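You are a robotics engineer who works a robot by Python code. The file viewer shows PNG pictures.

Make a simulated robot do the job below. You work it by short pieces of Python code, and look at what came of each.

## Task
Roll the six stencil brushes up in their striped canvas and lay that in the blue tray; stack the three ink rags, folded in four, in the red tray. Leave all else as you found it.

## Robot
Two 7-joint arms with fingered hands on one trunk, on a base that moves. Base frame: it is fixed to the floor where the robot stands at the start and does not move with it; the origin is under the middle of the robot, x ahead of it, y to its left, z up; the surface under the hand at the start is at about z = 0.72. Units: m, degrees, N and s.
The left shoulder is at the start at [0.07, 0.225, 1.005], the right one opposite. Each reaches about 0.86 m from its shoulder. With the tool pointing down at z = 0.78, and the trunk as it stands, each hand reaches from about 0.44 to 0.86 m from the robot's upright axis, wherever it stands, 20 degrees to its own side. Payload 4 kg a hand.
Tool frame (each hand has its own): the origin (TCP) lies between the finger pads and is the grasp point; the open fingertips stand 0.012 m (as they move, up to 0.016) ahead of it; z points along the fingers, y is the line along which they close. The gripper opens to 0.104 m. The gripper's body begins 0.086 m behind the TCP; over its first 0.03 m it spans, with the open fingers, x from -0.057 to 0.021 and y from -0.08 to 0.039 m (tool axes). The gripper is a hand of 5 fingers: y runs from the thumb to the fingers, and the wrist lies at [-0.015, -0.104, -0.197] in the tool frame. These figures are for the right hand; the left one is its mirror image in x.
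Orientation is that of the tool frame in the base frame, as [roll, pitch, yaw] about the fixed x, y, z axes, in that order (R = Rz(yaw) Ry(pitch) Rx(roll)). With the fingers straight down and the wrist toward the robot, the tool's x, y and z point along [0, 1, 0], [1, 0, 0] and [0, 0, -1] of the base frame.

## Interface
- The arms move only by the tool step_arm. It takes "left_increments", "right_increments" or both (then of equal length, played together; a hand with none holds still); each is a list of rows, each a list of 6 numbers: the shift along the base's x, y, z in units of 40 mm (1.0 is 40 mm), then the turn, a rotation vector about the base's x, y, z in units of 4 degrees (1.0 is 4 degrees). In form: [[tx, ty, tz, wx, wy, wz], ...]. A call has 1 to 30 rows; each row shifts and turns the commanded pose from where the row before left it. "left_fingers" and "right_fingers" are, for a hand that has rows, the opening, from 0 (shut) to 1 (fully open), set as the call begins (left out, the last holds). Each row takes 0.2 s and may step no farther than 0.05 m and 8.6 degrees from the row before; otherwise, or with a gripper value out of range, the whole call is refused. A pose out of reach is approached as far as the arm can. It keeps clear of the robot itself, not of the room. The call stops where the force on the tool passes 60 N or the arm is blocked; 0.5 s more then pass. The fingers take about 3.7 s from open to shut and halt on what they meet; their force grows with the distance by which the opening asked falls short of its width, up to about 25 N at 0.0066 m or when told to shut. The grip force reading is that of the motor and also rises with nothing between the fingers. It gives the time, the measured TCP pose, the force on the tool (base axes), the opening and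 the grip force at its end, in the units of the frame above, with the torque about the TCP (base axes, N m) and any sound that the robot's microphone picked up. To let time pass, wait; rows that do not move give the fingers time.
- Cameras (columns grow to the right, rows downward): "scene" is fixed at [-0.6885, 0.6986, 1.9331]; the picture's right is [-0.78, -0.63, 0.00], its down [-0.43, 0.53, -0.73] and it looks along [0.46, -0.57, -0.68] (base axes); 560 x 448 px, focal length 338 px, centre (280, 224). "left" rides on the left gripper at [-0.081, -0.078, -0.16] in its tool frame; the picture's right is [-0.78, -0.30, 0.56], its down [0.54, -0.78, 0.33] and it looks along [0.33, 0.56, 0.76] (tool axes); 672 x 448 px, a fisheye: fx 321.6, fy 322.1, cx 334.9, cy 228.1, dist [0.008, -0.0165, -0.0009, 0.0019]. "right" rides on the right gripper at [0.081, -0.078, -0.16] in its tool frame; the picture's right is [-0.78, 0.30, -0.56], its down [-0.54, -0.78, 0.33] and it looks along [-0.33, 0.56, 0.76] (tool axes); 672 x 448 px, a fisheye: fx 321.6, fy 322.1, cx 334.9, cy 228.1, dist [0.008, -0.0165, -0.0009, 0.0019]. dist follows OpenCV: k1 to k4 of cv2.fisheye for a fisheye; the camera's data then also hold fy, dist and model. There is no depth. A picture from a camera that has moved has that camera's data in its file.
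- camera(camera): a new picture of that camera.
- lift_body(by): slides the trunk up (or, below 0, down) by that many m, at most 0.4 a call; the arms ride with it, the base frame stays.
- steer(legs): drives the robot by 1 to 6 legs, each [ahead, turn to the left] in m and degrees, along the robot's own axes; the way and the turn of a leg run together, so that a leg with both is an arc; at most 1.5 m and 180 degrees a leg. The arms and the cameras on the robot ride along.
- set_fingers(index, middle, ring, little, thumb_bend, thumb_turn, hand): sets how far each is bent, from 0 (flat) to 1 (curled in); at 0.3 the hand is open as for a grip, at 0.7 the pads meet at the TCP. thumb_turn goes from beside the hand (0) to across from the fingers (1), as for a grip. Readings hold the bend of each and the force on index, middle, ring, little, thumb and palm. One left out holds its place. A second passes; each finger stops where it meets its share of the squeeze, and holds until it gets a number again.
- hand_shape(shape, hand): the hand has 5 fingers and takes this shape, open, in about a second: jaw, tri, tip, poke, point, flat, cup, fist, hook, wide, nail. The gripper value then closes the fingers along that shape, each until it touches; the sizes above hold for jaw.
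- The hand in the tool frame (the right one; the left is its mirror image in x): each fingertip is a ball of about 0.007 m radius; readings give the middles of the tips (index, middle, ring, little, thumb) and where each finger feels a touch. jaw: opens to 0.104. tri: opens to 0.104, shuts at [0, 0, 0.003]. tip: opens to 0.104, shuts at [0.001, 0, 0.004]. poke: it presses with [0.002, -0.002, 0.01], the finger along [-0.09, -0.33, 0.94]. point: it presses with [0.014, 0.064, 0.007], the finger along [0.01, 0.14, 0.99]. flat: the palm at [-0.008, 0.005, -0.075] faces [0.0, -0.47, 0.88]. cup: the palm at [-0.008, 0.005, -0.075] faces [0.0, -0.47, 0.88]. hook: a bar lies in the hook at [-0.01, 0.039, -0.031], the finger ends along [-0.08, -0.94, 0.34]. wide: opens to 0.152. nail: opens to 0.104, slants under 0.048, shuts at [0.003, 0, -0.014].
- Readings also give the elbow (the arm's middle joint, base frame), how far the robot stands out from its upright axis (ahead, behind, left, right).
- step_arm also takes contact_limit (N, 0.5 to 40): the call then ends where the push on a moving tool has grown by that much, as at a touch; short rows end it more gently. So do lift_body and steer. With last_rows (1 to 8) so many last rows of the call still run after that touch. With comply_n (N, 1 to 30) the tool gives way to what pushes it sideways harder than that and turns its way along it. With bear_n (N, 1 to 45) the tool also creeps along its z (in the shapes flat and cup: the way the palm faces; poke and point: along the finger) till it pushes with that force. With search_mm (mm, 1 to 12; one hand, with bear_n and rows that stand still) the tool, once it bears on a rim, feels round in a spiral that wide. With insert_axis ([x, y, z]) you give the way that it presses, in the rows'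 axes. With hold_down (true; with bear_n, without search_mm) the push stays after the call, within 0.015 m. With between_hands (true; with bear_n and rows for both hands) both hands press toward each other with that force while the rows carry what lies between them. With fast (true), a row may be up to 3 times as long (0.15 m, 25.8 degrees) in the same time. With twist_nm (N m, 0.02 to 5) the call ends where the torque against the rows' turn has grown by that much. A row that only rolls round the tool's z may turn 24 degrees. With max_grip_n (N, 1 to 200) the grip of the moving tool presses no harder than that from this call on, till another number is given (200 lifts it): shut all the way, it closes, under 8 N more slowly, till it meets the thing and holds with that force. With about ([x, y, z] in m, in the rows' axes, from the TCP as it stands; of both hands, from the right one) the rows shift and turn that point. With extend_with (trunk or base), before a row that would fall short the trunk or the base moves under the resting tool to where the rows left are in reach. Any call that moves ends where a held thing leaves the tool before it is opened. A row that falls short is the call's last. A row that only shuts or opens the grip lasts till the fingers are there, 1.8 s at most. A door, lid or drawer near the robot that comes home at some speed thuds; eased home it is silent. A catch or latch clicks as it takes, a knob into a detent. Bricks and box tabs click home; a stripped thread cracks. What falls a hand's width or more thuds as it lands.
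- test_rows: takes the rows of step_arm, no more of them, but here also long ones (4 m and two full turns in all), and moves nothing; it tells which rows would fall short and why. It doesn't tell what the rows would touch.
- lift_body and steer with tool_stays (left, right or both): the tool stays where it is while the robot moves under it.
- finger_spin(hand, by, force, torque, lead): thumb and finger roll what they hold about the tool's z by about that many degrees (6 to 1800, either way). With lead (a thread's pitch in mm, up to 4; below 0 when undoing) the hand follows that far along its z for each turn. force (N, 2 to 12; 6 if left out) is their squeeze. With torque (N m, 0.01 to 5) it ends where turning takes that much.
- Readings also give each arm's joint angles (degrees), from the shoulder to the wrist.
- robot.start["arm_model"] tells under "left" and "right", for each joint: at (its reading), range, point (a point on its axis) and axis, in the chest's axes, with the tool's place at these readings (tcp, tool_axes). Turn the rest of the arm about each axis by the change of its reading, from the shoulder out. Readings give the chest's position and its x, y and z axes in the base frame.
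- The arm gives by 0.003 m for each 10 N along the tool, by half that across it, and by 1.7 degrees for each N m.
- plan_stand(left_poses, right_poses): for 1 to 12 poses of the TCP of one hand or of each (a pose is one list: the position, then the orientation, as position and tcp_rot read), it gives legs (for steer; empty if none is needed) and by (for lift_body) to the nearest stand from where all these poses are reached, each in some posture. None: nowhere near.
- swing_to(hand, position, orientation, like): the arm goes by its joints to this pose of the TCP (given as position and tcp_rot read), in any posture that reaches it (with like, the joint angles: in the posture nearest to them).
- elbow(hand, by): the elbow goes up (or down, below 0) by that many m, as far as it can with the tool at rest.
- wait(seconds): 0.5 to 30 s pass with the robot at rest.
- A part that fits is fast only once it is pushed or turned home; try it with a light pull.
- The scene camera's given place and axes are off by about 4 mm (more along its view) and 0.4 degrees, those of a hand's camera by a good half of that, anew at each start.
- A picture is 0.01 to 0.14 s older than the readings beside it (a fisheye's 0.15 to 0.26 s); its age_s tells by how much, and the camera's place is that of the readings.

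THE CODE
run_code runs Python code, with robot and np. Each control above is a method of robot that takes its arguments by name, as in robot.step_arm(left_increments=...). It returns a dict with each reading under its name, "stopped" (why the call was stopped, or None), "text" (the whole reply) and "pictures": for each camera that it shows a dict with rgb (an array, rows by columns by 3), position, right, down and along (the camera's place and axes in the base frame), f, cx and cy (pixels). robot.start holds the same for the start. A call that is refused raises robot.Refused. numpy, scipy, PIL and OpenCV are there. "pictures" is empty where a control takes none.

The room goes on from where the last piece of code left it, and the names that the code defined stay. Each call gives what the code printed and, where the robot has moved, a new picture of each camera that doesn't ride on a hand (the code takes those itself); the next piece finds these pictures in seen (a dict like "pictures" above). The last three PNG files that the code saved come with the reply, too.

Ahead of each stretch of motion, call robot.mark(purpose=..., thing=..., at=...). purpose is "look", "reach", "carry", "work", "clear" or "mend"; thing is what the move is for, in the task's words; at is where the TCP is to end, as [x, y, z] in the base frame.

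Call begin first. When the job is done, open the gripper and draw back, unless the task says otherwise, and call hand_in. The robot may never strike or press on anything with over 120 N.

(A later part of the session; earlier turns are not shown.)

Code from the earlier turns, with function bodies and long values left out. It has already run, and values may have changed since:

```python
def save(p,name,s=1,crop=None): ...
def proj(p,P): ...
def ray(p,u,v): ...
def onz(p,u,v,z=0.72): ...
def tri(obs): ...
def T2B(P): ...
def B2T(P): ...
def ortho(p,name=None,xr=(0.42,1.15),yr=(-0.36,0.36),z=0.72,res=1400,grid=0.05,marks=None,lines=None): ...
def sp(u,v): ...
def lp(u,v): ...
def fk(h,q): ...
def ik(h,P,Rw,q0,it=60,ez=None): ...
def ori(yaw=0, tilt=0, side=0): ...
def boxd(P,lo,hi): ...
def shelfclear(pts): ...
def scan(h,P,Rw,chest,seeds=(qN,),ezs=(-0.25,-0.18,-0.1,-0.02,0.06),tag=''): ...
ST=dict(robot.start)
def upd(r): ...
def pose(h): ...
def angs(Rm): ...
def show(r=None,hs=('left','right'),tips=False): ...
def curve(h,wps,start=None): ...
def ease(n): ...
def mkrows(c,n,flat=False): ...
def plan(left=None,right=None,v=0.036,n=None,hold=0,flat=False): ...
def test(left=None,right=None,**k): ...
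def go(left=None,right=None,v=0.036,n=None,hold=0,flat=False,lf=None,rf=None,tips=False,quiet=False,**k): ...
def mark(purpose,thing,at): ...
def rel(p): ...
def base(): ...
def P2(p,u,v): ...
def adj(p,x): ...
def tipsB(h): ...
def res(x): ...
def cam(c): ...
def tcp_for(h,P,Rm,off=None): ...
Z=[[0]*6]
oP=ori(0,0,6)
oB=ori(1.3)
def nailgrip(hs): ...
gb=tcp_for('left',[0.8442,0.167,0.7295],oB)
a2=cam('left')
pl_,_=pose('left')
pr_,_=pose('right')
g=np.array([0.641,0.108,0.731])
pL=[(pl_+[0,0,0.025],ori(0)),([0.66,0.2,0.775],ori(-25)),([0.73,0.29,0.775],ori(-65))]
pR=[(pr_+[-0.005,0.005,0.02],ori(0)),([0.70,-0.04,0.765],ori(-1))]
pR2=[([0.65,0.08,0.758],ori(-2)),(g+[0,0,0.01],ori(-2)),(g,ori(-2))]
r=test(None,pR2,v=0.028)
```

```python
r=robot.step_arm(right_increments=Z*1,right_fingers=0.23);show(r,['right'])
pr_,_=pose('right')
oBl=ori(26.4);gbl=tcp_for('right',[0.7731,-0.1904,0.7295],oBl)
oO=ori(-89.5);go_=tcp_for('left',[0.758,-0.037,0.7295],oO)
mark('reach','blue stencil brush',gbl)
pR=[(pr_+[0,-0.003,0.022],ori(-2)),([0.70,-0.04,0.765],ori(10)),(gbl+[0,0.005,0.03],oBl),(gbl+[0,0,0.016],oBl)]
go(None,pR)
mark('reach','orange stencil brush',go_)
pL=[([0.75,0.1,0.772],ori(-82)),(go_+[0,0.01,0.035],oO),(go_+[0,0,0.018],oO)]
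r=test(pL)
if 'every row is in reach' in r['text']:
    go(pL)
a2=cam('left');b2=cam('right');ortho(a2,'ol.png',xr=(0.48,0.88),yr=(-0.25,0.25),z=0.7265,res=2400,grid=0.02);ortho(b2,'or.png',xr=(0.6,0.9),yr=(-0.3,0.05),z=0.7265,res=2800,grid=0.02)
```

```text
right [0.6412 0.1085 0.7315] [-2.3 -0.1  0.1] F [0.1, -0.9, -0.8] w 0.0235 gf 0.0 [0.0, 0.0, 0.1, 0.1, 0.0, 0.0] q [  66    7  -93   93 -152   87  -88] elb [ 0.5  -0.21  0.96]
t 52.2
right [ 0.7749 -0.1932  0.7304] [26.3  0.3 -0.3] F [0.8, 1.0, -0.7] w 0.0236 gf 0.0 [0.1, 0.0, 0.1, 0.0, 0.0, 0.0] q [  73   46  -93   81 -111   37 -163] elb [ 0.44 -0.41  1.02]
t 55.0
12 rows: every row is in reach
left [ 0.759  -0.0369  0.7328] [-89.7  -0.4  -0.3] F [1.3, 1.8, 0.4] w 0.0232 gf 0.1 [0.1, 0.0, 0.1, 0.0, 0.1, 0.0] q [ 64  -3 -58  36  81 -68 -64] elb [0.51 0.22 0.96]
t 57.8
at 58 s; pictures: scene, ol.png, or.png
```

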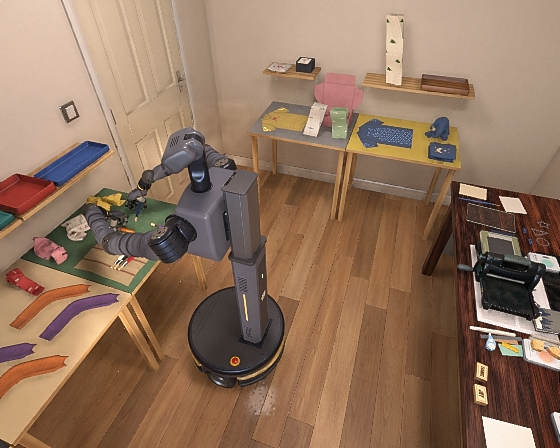

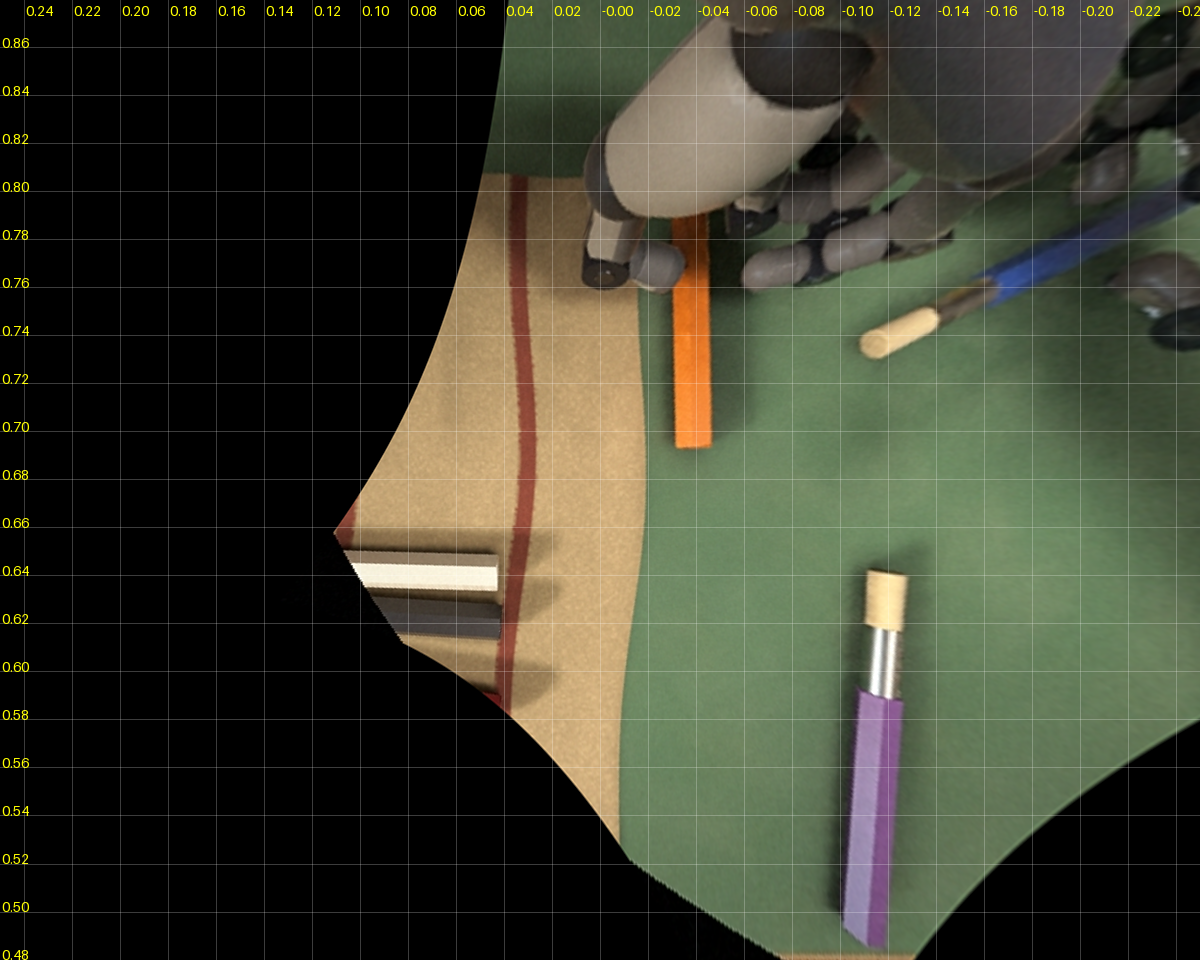

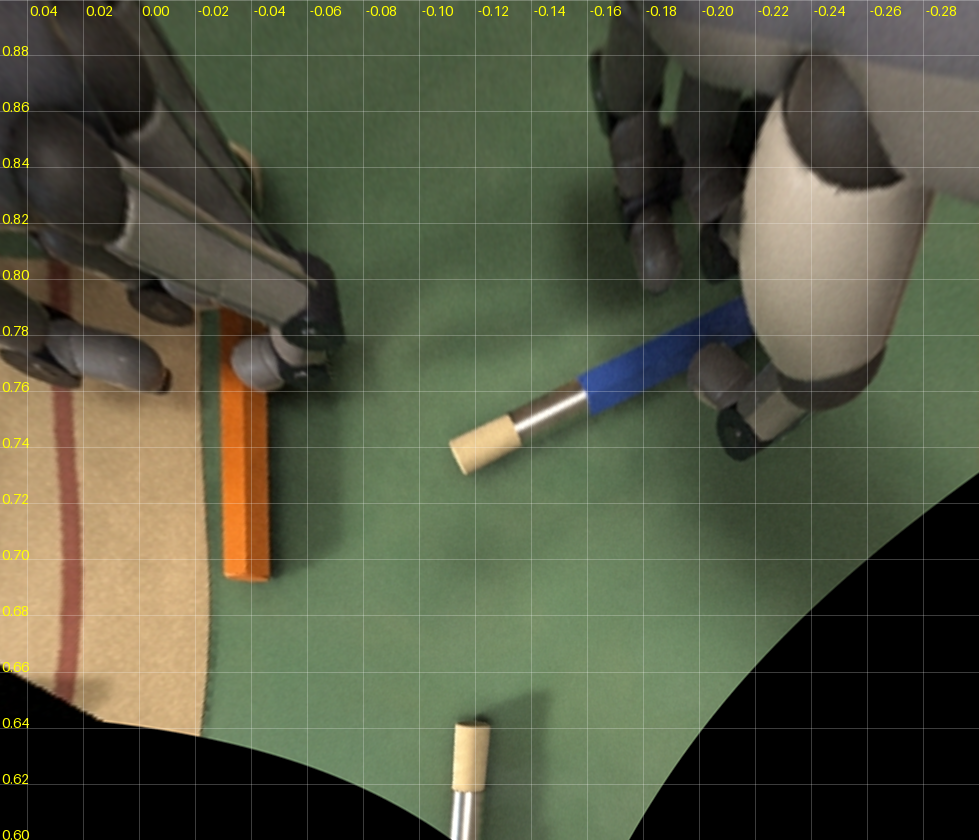

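```python
go_=tcp_for('left',[0.758,-0.0395,0.7295],oO)
go([(go_,oO)],[(gbl,oBl)],n=3)
ok=nailgrip(['left','right'])
if ok:
    pl_,_=pose('left');pr_,_=pose('right')
    mark('carry','orange stencil brush',[0.608,0.111,0.733])
    go([(pl_+[0,0,0.028],oO)],[(pr_+[0,0,0.028],oBl)],n=4,flat=True)
a2=cam('left');b2=cam('right');save(a2,'l.png',2);save(b2,'r.png',2)
```

```text
left [ 0.7608 -0.0398  0.7158] [-89.7   0.1  -0.2] F [1.0, -0.8, 0.2] w 0.0232 gf 0.0 [0.0, 0.1, 0.1, 0.0, 0.0, 0.2] q [ 65  -4 -64  31  88 -65 -67] elb [0.51 0.22 0.96]
right [ 0.7736 -0.1921  0.7148] [26.7 -0.1  0.3] F [-0.6, 1.0, -0.4] w 0.0236 gf 0.1 [0.0, 0.0, 0.1, 0.1, 0.0, 0.0] q [  71   45  -93   79 -109   36 -165] elb [ 0.44 -0.41  1.01]
t 58.8
left [ 0.7601 -0.04    0.7129] [-89.7   0.2  -0.1] F [0.4, -1.3, 3.9] w 0.0106 gf 5.0 [7.4, 0.0, 0.0, 0.1, 5.5, 0.0] q [ 65  -5 -63  30  88 -65 -68] elb [0.51 0.21 0.96]
right [ 0.7735 -0.1916  0.7127] [26.7  0.1  0.2] F [1.8, 0.9, 4.2] w 0.011 gf 4.9 [7.4, 0.1, 0.0, 0.1, 4.1, 0.0] q [  71   44  -93   79 -110   35 -165] elb [ 0.44 -0.41  1.01]
t 61.8
left [ 0.7603 -0.0398  0.7393] [-89.2  -0.    0.4] F [2.5, 1.6, 0.0] w 0.0097 gf 4.7 [3.6, 0.0, 0.1, 0.1, 3.4, 0.0] q [ 67  -1 -67  38  90 -64 -62] elb [0.51 0.23 0.97]
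right [ 0.7735 -0.1922  0.7384] [26.2 -0.1  0.2] F [0.0, -1.1, -1.2] w 0.01 gf 5.4 [3.6, 0.0, 0.1, 0.0, 3.3, 0.0] q [  73   46  -92   81 -110   38 -164] elb [ 0.44 -0.41  1.02]
t 63.1
at 63 s; pictures: scene, l.png, r.png
```

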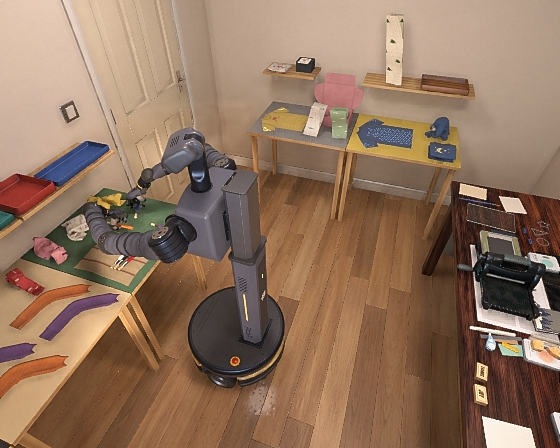

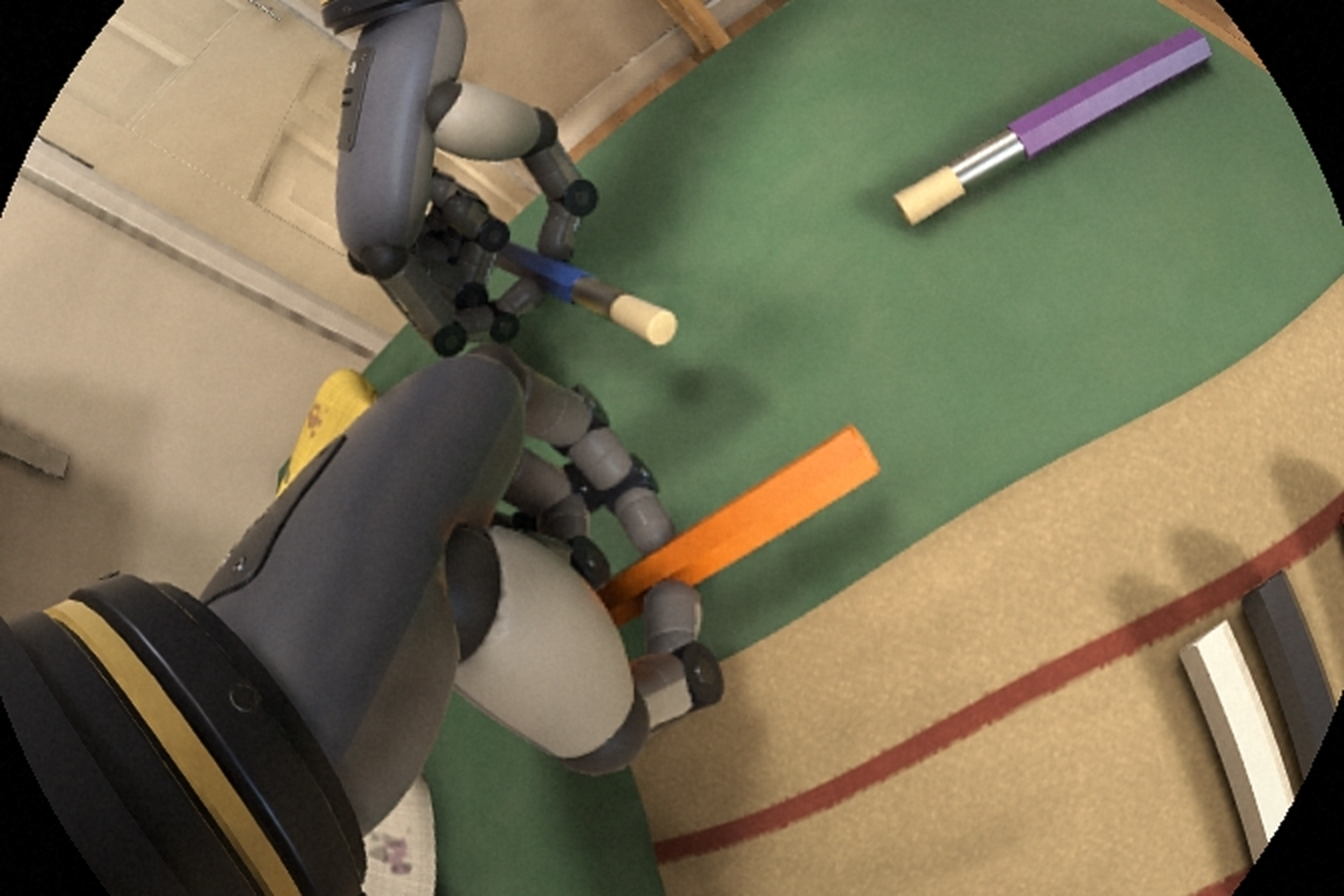

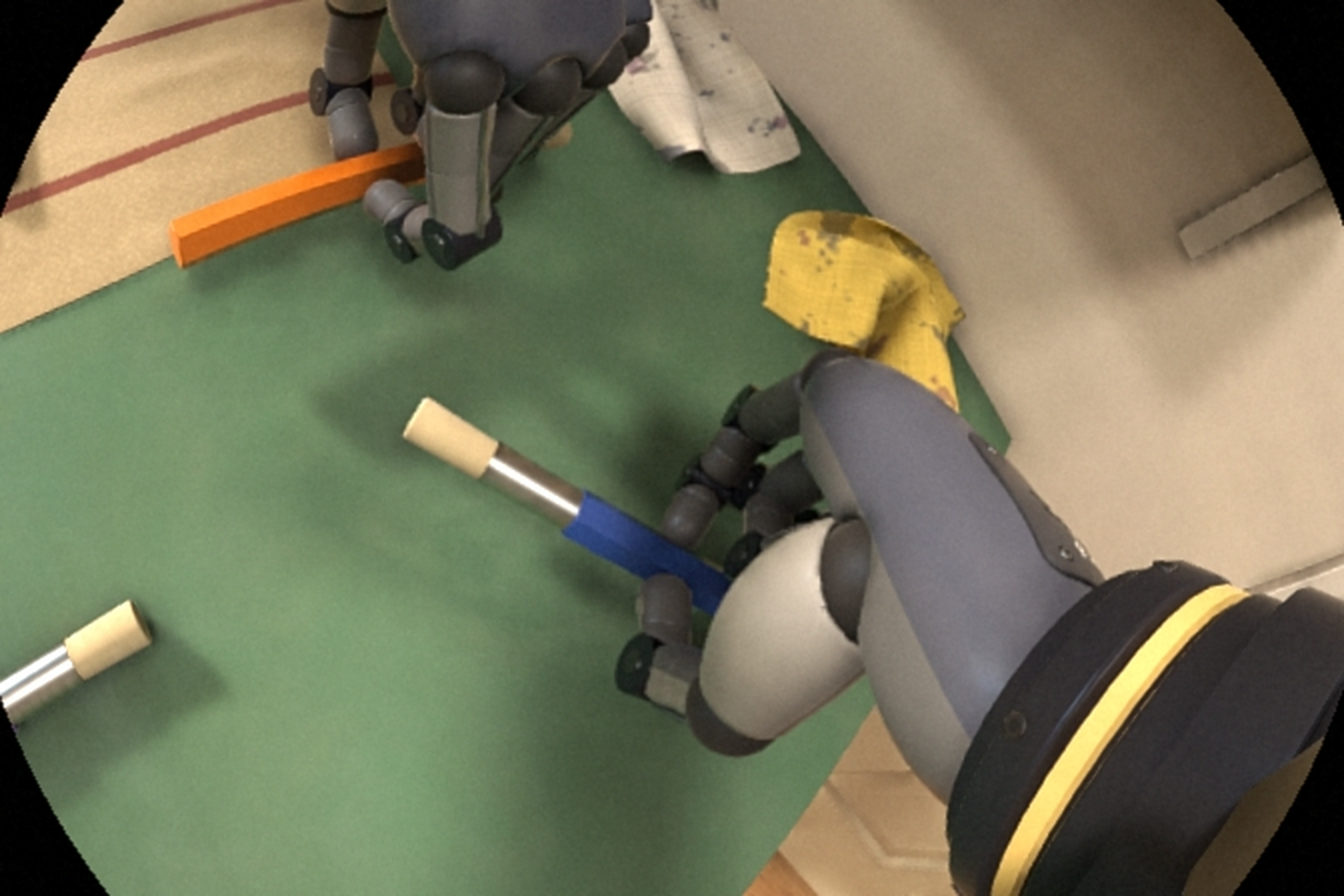

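```python
g=np.array([0.610,0.111,0.7315])
pL=[([0.73,0.01,0.76],ori(-72)),([0.65,0.09,0.762],ori(-22)),(g+[0.002,0,0.012],ori(-5)),(g,ori(-5))]
go(pL,v=0.032)
a2=cam('left');ortho(a2,'ol0.png',xr=(0.48,0.75),yr=(-0.05,0.3),z=0.728,res=2800,grid=0.02)
if not ST['stopped']:
    r=robot.step_arm(left_increments=Z*1,left_fingers=0.22);show(r,['left'])
a2=cam('left');ortho(a2,'ol.png',xr=(0.48,0.75),yr=(-0.05,0.3),z=0.728,res=2800,grid=0.02)
```

```text
left [0.6101 0.1112 0.7315] [-5.1 -0.2 -0. ] F [4.6, 4.1, -2.0] w 0.0087 gf 4.6 [4.7, 0.0, 0.0, 0.0, 4.4, 0.0] q [ 46  35 -73 118  19 -84  70] elb [0.42 0.43 0.9 ]
t 66.8
left [0.6101 0.1113 0.7314] [-5.2 -0.2 -0. ] F [4.5, 4.1, -2.5] w 0.0226 gf 0.0 [0.0, 0.0, 0.0, 0.1, 0.1, 0.1] q [ 46  35 -73 118  19 -84  70] elb [0.42 0.43 0.9 ]
t 68.1
at 68 s; pictures: scene, ol0.png, ol.png
```

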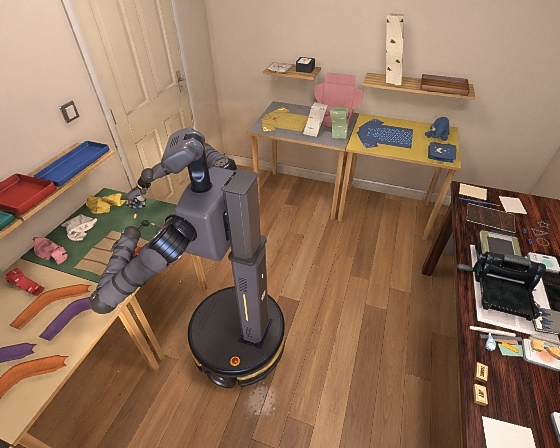

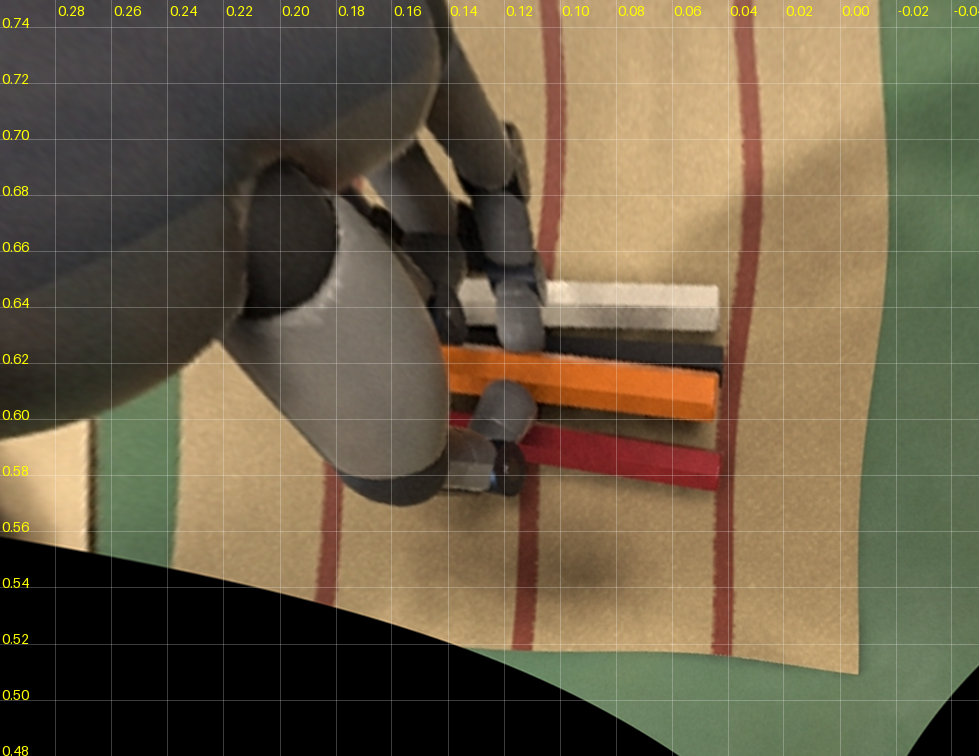

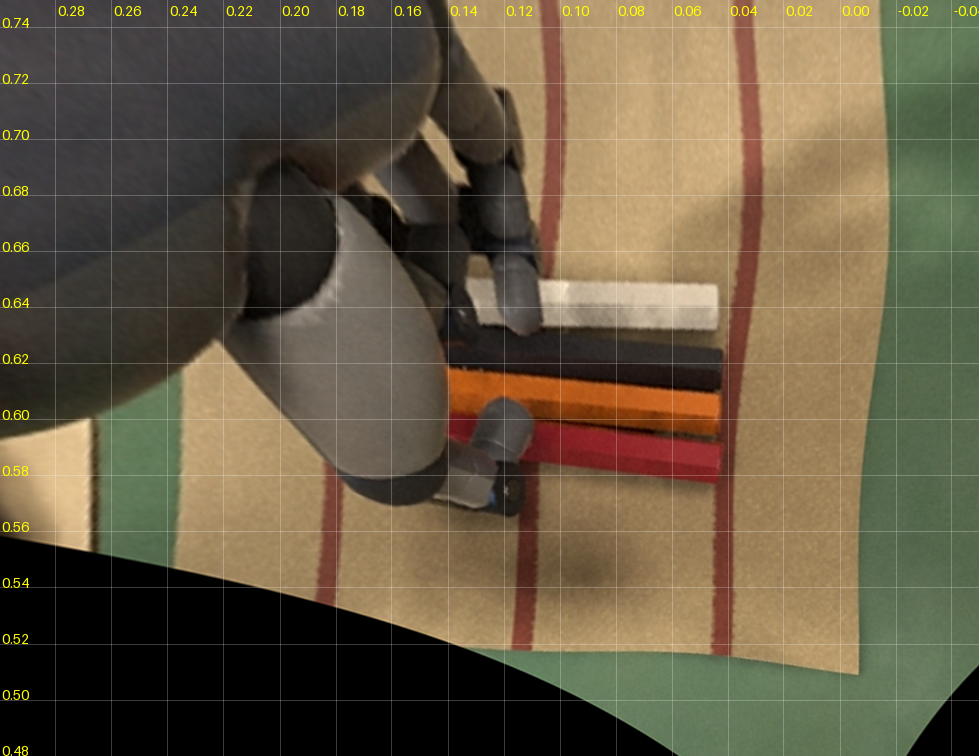

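```python
pl_,_=pose('left')
oPu=ori(-93.4);gp=tcp_for('left',[0.558,-0.114,0.7295],oPu)
mark('reach','purple stencil brush',gp)
pL=[(pl_+[0,0,0.02],ori(-5)),([0.585,0.0,0.765],ori(-55)),(gp+[0,0.006,0.032],oPu),(gp+[0,0,0.012],oPu)]
r=test(pL)
if 'every row is in reach' in r['text']:
    go(pL)
    a2=cam('left');ortho(a2,'ol.png',xr=(0.46,0.7),yr=(-0.2,0.1),z=0.7265,res=3000,grid=0.02)
```

```text
16 rows: every row is in reach
left [ 0.5599 -0.1143  0.7265] [-93.5   0.1  -0.2] F [1.5, 1.8, 0.2] w 0.0226 gf 0.0 [0.0, 0.0, 0.1, 0.0, 0.0, 0.1] q [ 61   8 -84  87  73 -54 -20] elb [0.5  0.29 0.94]
t 71.8
at 72 s; pictures: scene, ol.png
```

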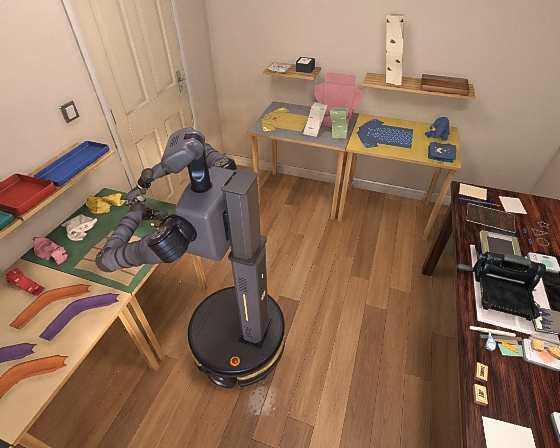

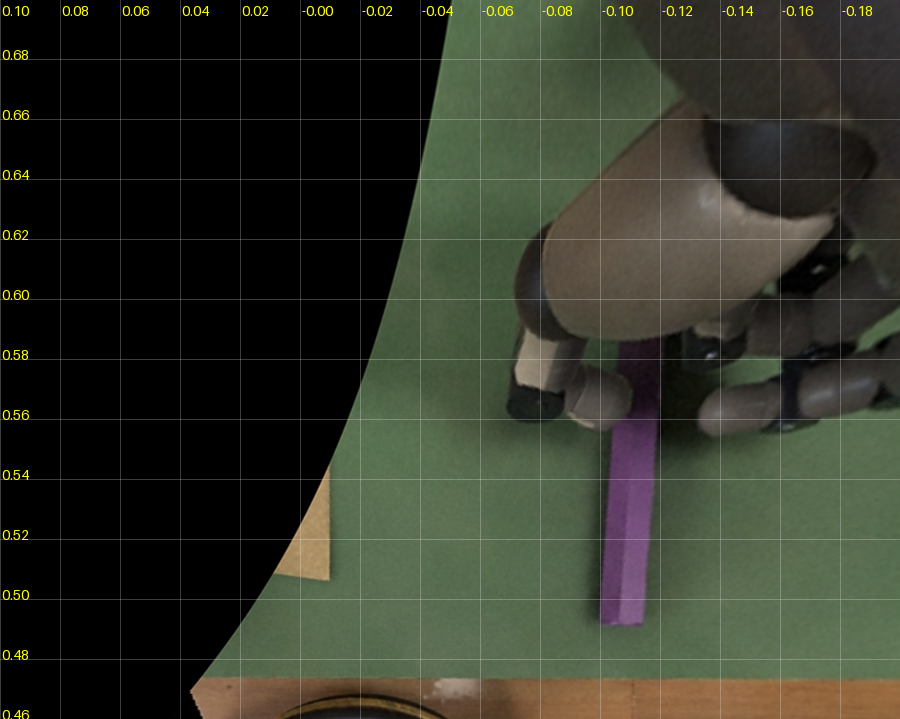

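```python
gp=tcp_for('left',[0.558,-0.1122,0.7295],oPu)
go([(gp,oPu)],n=2,quiet=True)
if nailgrip(['left']):
    pl_,_=pose('left');g=np.array([0.6175,0.111,0.7325])
    mark('carry','purple stencil brush',g)
    go([(pl_+[0,0,0.012],oPu),(pl_+[0,0.005,0.034],oPu),([0.59,0.01,0.762],ori(-48)),(g+[0,-0.005,0.02],ori(-4)),(g,ori(-3))],v=0.028)
    if not ST['stopped']:
        r=robot.step_arm(left_increments=Z*1,left_fingers=0.22);show(r,['left'])
a2=cam('left');ortho(a2,'ol.png',xr=(0.48,0.75),yr=(-0.05,0.3),z=0.728,res=2800,grid=0.02);save(a2,'l.png',2)
```

```text
left [ 0.5599 -0.1124  0.7145] [-93.4   0.2  -0.2] F [1.4, -1.4, 2.6] w 0.0097 gf 4.6 [5.1, 0.0, 0.0, 0.0, 5.5, 0.0] q [ 59   9 -84  86  73 -53 -21] elb [0.49 0.29 0.93]
t 75.3
left [0.618  0.1109 0.7312] [-2.9 -0.1  0.2] F [3.9, 4.1, -3.2] w 0.0079 gf 4.5 [6.8, 0.1, 0.1, 0.0, 6.5, 0.0] q [ 46  33 -72 116  19 -86  71] elb [0.42 0.42 0.9 ]
t 79.8
left [0.6179 0.1107 0.7311] [-3.  -0.1  0.2] F [3.8, 4.4, -3.7] w 0.022 gf 0.1 [0.0, 0.0, 0.1, 0.0, 0.2, 0.0] q [ 46  33 -72 116  19 -86  71] elb [0.42 0.42 0.9 ]
t 81.2
at 81 s; pictures: scene, ol.png, l.png
```

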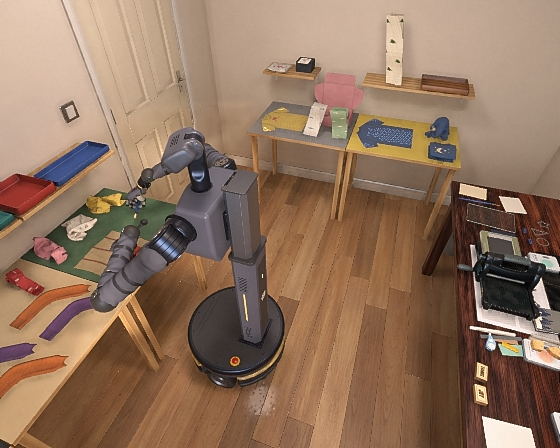

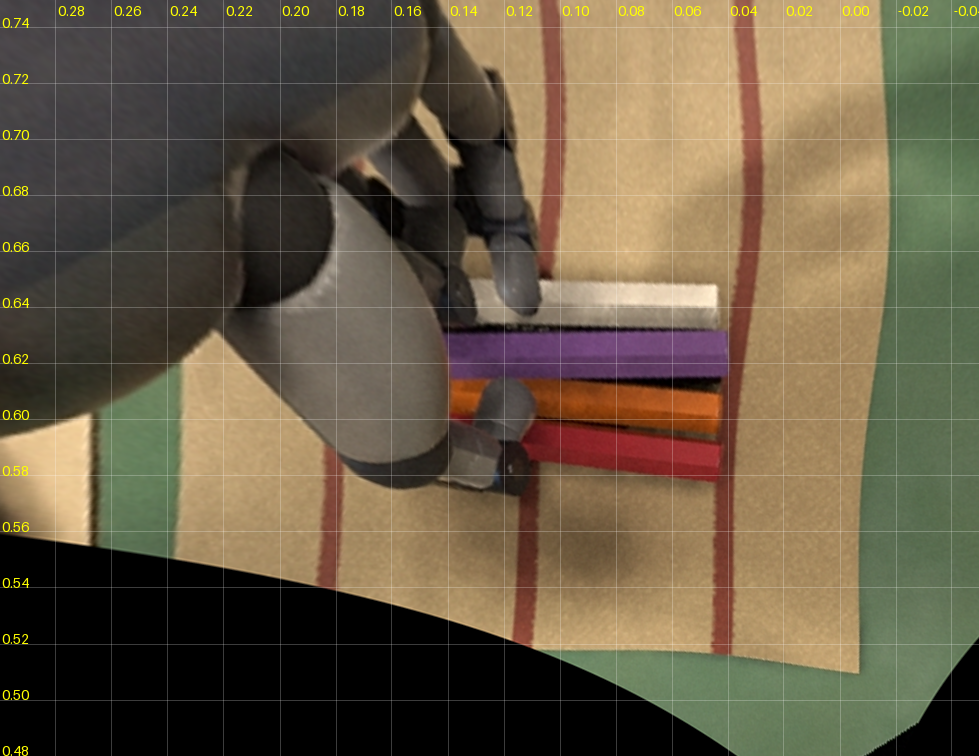

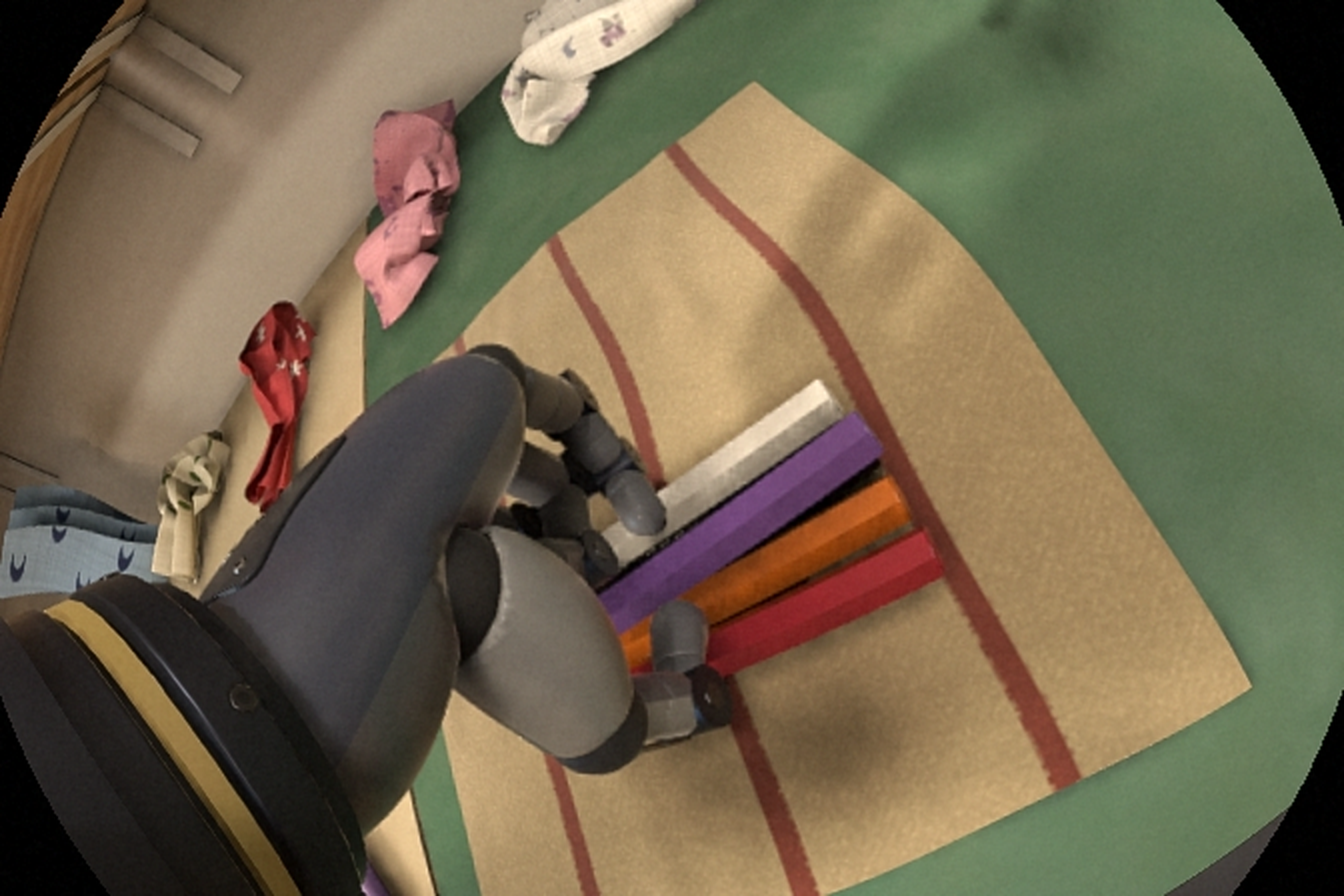

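```python
pl_,_=pose('left');pr_,_=pose('right')
g=np.array([0.634,0.108,0.7425])
mark('carry','blue stencil brush',g)
pL=[(pl_+[0,0,0.022],ori(-3)),([0.60,0.22,0.78],ori(-10)),([0.57,0.34,0.785],ori(-18))]
pR=[([0.745,-0.15,0.765],ori(18)),([0.69,-0.06,0.772],ori(6))]
go(pL,pR)
pR2=[([0.645,0.08,0.768],ori(0)),(g+[0,0,0.01],ori(0)),(g,ori(0))]
r=test(None,pR2,v=0.028)
if 'every row is in reach' in r['text'] and not ST['stopped']:
    go(None,pR2,v=0.028)
    b2=cam('right');ortho(b2,'or0.png',xr=(0.48,0.75),yr=(-0.05,0.3),z=0.735,res=2800,grid=0.02);save(b2,'r.png',2)
```

```text
left [0.5702 0.3402 0.7853] [-17.6   0.1   0.2] F [3.6, -1.0, -2.2] w 0.0221 gf 0.1 [0.0, 0.0, 0.1, 0.1, 0.0, 0.0] q [ 41  84 -62 128  49 -45  40] elb [0.25 0.59 1.06]
right [ 0.6894 -0.0603  0.7721] [ 5.9 -0.3  0. ] F [0.1, -0.6, 0.6] w 0.0091 gf 5.2 [4.0, 0.1, 0.1, 0.0, 3.7, 0.1] q [  72   36  -90  106 -142   70 -107] elb [ 0.47 -0.37  1.01]
t 83.6
9 rows: every row is in reach
right [0.6345 0.1085 0.7424] [ 0.3 -0.  -0.3] F [0.6, -0.3, 0.2] w 0.0091 gf 4.7 [4.1, 0.1, 0.1, 0.1, 3.7, 0.0] q [  68    7  -94   96 -150   86  -88] elb [ 0.51 -0.21  0.97]
t 85.8
at 86 s; pictures: scene, or0.png, r.png
```

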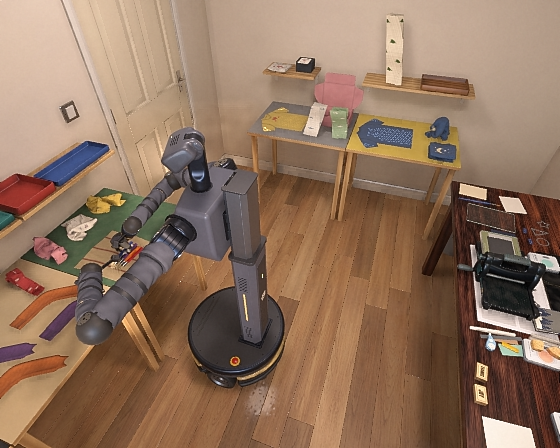

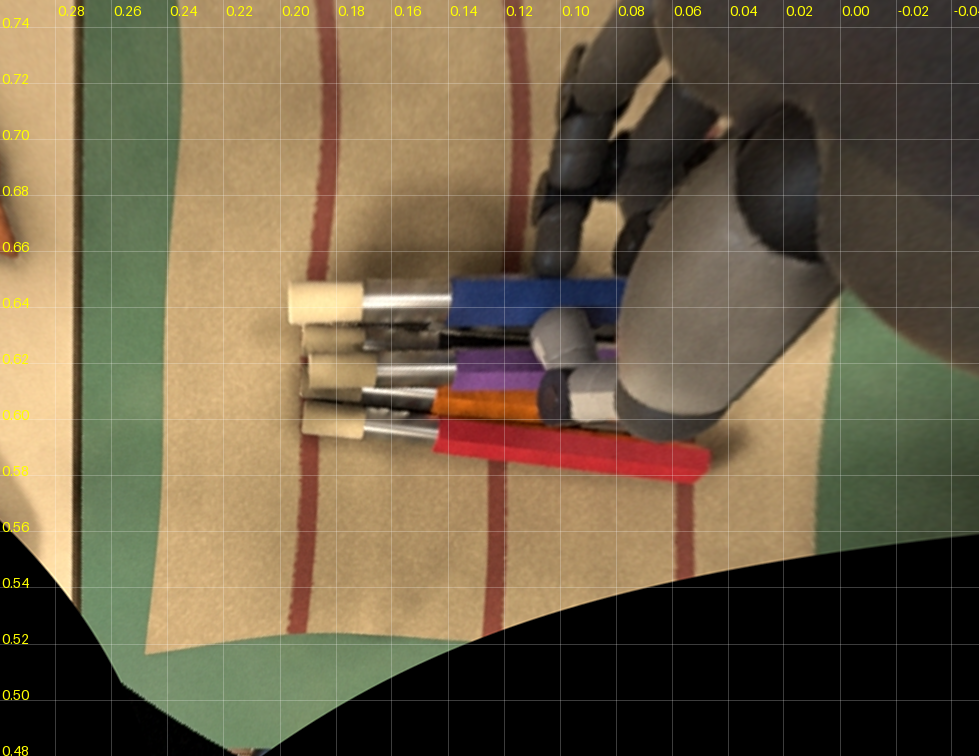

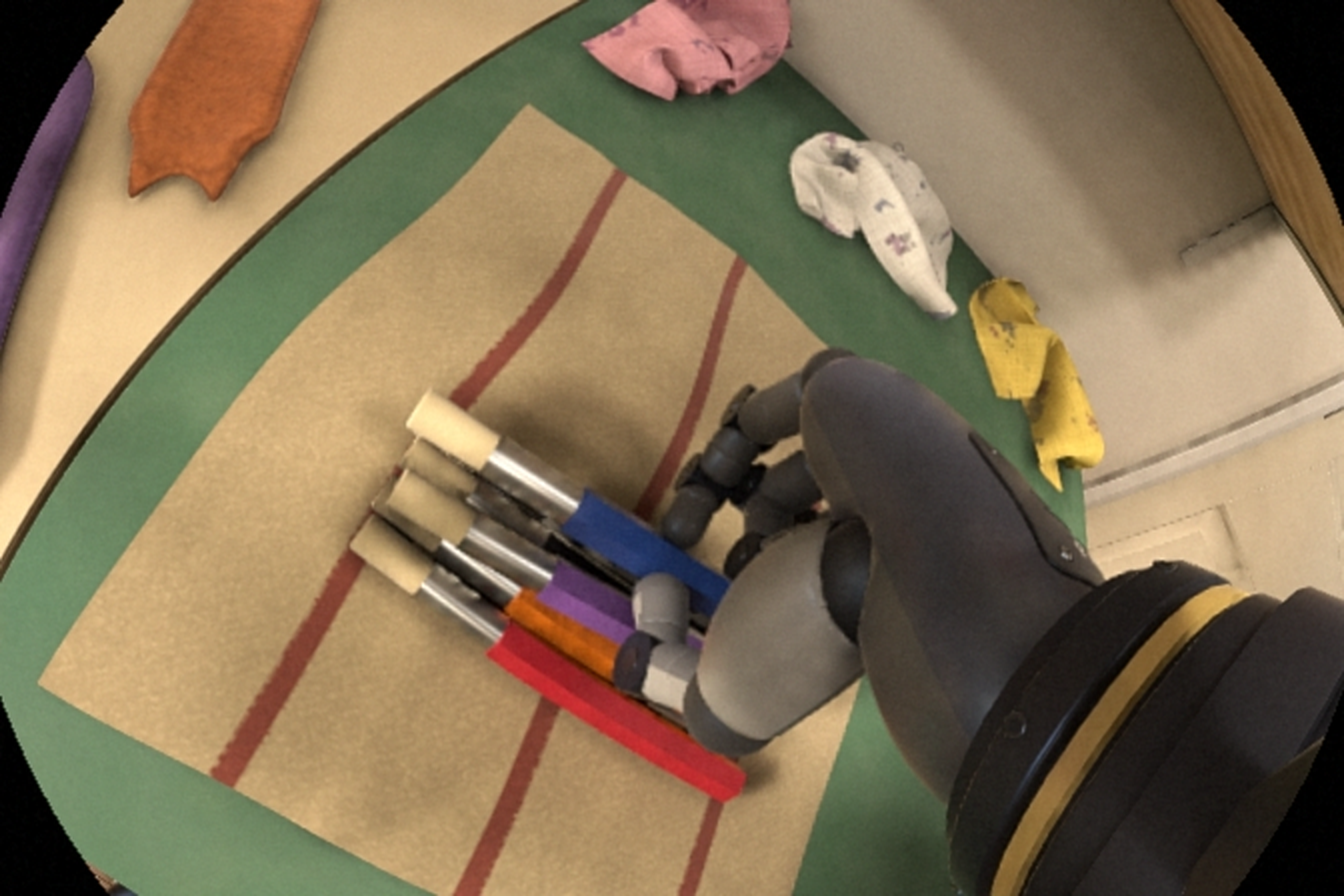

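```python
r=robot.step_arm(right_increments=Z*1,right_fingers=0.23);show(r,['right'])
pr_,_=pose('right')
oL=ori(-15);oR=ori(15)
cL=np.array([0.542,0.222,0.735]);cR=np.array([0.537,0.018,0.735])
mark('reach','near edge of the striped canvas',cR)
go(None,[(pr_+[0,-0.002,0.018],ori(0)),([0.59,0.05,0.785],ori(8)),(cR+[0,-0.01,0.045],oR)],v=0.03)
upd(robot.hand_shape(shape='tip',hand='left'));upd(robot.hand_shape(shape='tip',hand='right'))
pL=[(cL+[0.005,0.03,0.04],oL),(cL+[0,0,0.012],oL)];pR=[(cR+[0,0,0.012],oR)]
r=test(pL,pR,n=10)
if 'every row is in reach' in r['text']:
    go(pL,pR,n=10,lf=0.28,rf=0.28,tips=True)
a2=cam('left');b2=cam('right');save(b2,'r.png',2);ortho(a2,'ol.png',xr=(0.46,0.75),yr=(-0.05,0.3),z=0.7215,res=2800,grid=0.02);ortho(b2,'or.png',xr=(0.46,0.75),yr=(-0.05,0.3),z=0.7215,res=2800,grid=0.02)
```

```text
right [0.6345 0.1084 0.7427] [ 0.4 -0.  -0.3] F [0.2, 0.0, 0.6] w 0.0234 gf 0.0 [0.0, 0.0, 0.1, 0.1, 0.1, 0.0] q [  68    8  -94   96 -150   86  -88] elb [ 0.51 -0.21  0.97]
t 87.3
right [0.5367 0.0078 0.7804] [14.7  0.2  0.2] F [0.4, 0.8, -0.6] w 0.0235 gf 0.0 [0.1, 0.0, 0.1, 0.1, 0.1, 0.0] q [  70   31  -96  130 -151   87  -92] elb [ 0.48 -0.34  0.99]
t 89.4
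10 rows: every row is in reach
left [0.5416 0.2227 0.7472] [-15.4  -0.2  -0. ] F [4.2, 4.9, -1.5] w 0.0281 gf 0.0 [0.0, 0.0, 0.0, 0.1, 0.0, 0.0] q [ 38  63 -68 135  25 -67  60] elb [0.32 0.55 0.97]
   tips [[-0.0003, 0.0228, 0.004], [0.0094, -0.0041, -0.047], [0.0251, -0.0067, -0.0557], [0.0362, -0.0082, -0.0609], [-0.0003, -0.0222, 0.0028]] [0.57, 0.93, 0.95, 0.96, 0.59, 1.0]
right [0.5369 0.0176 0.7468] [15.2  0.1  0.2] F [0.1, -0.2, -0.3] w 0.0306 gf 0.0 [0.0, 0.1, 0.1, 0.1, 0.1, 0.1] q [  66   29  -99  126 -156   84  -92] elb [ 0.48 -0.33  0.97]
   tips [[0.0007, 0.0216, 0.0045], [-0.0082, -0.0045, -0.0472], [-0.0248, -0.0067, -0.0548], [-0.0369, -0.0087, -0.0608], [0.0001, -0.0239, 0.0031]] [0.59, 0.93, 0.95, 0.96, 0.59, 1.0]
t 94.3
at 94 s; pictures: scene, r.png, ol.png, or.png
```

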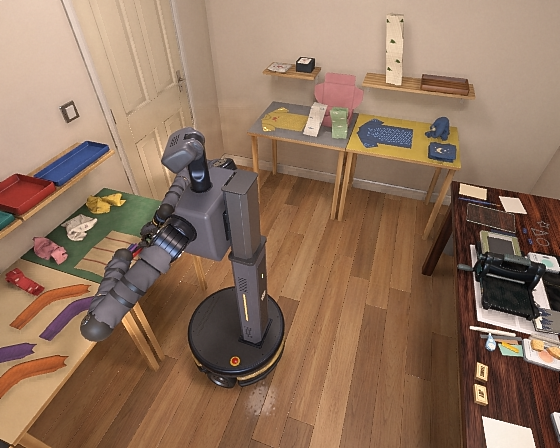

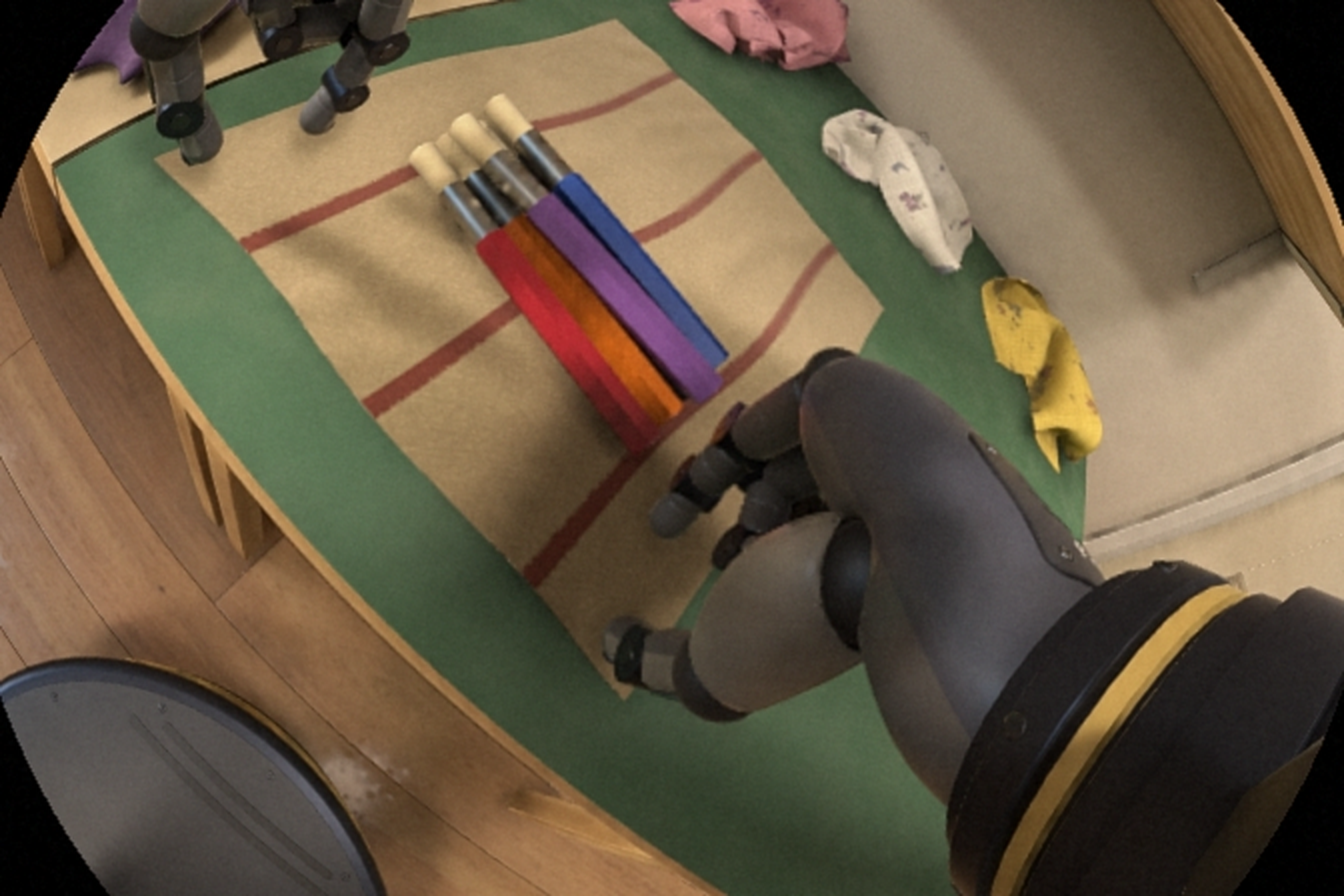

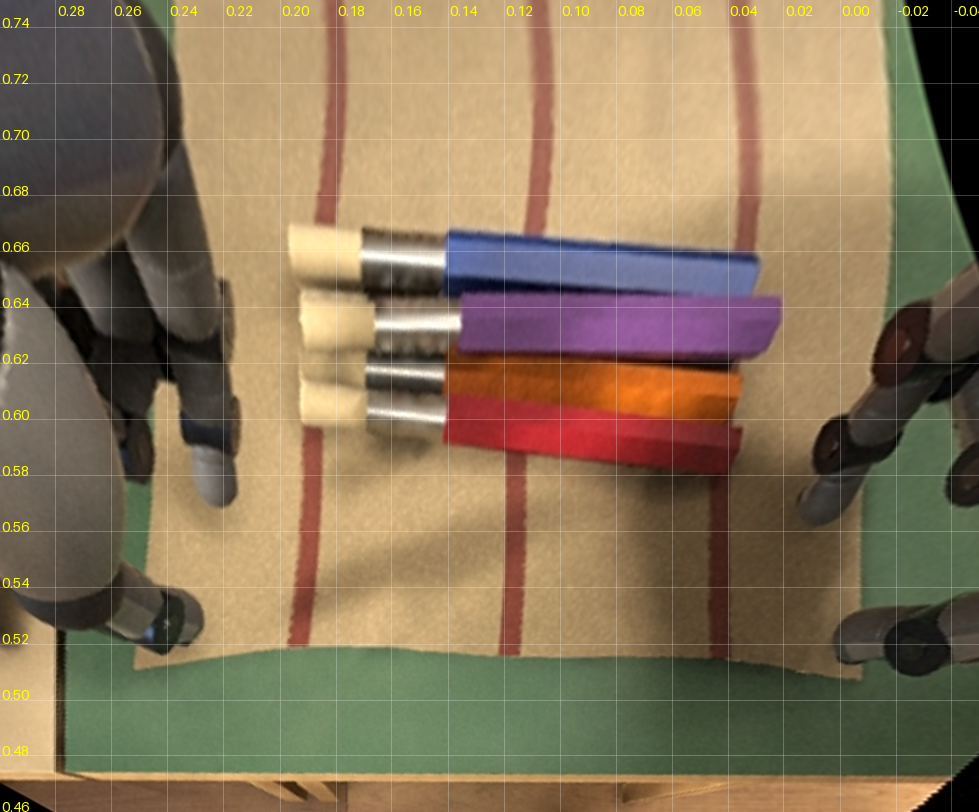

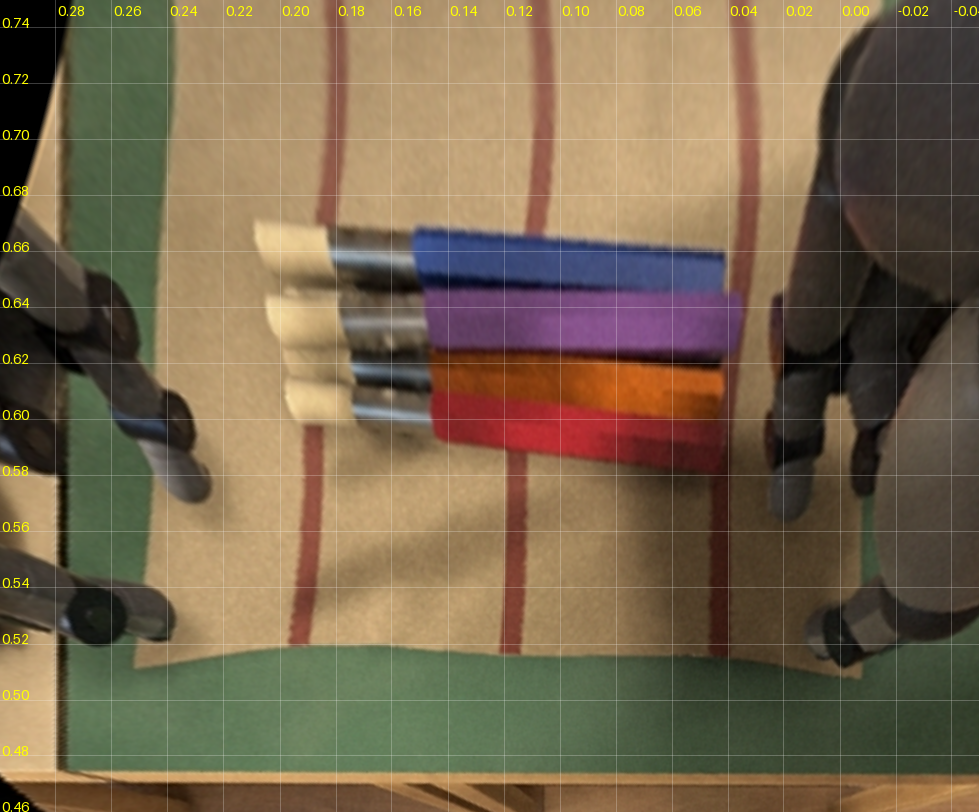

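```python
go([([0.5435,0.222,0.7345],oL)],[([0.539,0.018,0.7345],oR)],n=2,quiet=True)
r=robot.step_arm(left_increments=Z*3,right_increments=Z*3,bear_n=4);show(r)
r=robot.step_arm(left_increments=Z*6,right_increments=Z*6,left_fingers=0,right_fingers=0,max_grip_n=200,bear_n=4);show(r,tips=True)
a2=cam('left');b2=cam('right');save(a2,'l.png',2);save(b2,'r.png',2)
```

```text
left [0.544  0.2214 0.7322] [-15.    0.3   0. ] F [2.6, 3.2, 5.7] w 0.0283 gf 0.0 [1.8, 0.0, 0.1, 0.0, 0.4, 0.0] q [ 36  62 -68 133  22 -65  61] elb [0.32 0.54 0.96]
right [0.5381 0.0182 0.7317] [15.2 -0.3 -0.3] F [0.4, 0.2, 4.3] w 0.0309 gf 0.1 [0.7, 0.0, 0.0, 0.1, 0.1, 0.0] q [  65   28 -100  124 -157   83  -92] elb [ 0.48 -0.33  0.97]
t 96.5
left [0.5445 0.2206 0.7327] [-15.    0.3  -0.1] F [5.3, 2.4, 3.6] w 0.0 gf 25.0 [0.0, 0.0, 0.1, 0.0, 0.1, 0.0] q [ 36  62 -68 133  22 -65  61] elb [0.32 0.54 0.96]
   tips [[-0.0025, 0.0045, 0.004], [0.0091, -0.0034, -0.0491], [0.0251, -0.0064, -0.0575], [0.036, -0.0075, -0.0623], [0.0, -0.0074, 0.004]] [0.67, 0.94, 0.96, 0.97, 0.7, 1.0]
right [0.5389 0.0188 0.7323] [15.2 -0.1 -0.2] F [-0.3, 1.1, 4.7] w 0.0 gf 1.1 [0.1, 0.1, 0.0, 0.0, 1.5, 0.0] q [  65   28 -100  124 -157   83  -92] elb [ 0.48 -0.33  0.97]
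   tips [[0.0002, 0.0065, 0.0051], [-0.0082, -0.0045, -0.0472], [-0.0248, -0.0067, -0.0548], [-0.0369, -0.0087, -0.0608], [-0.0002, -0.0066, 0.0042]] [0.65, 0.93, 0.95, 0.96, 0.7, 1.0]
t 98.3
at 99 s; pictures: scene, l.png, r.png
```

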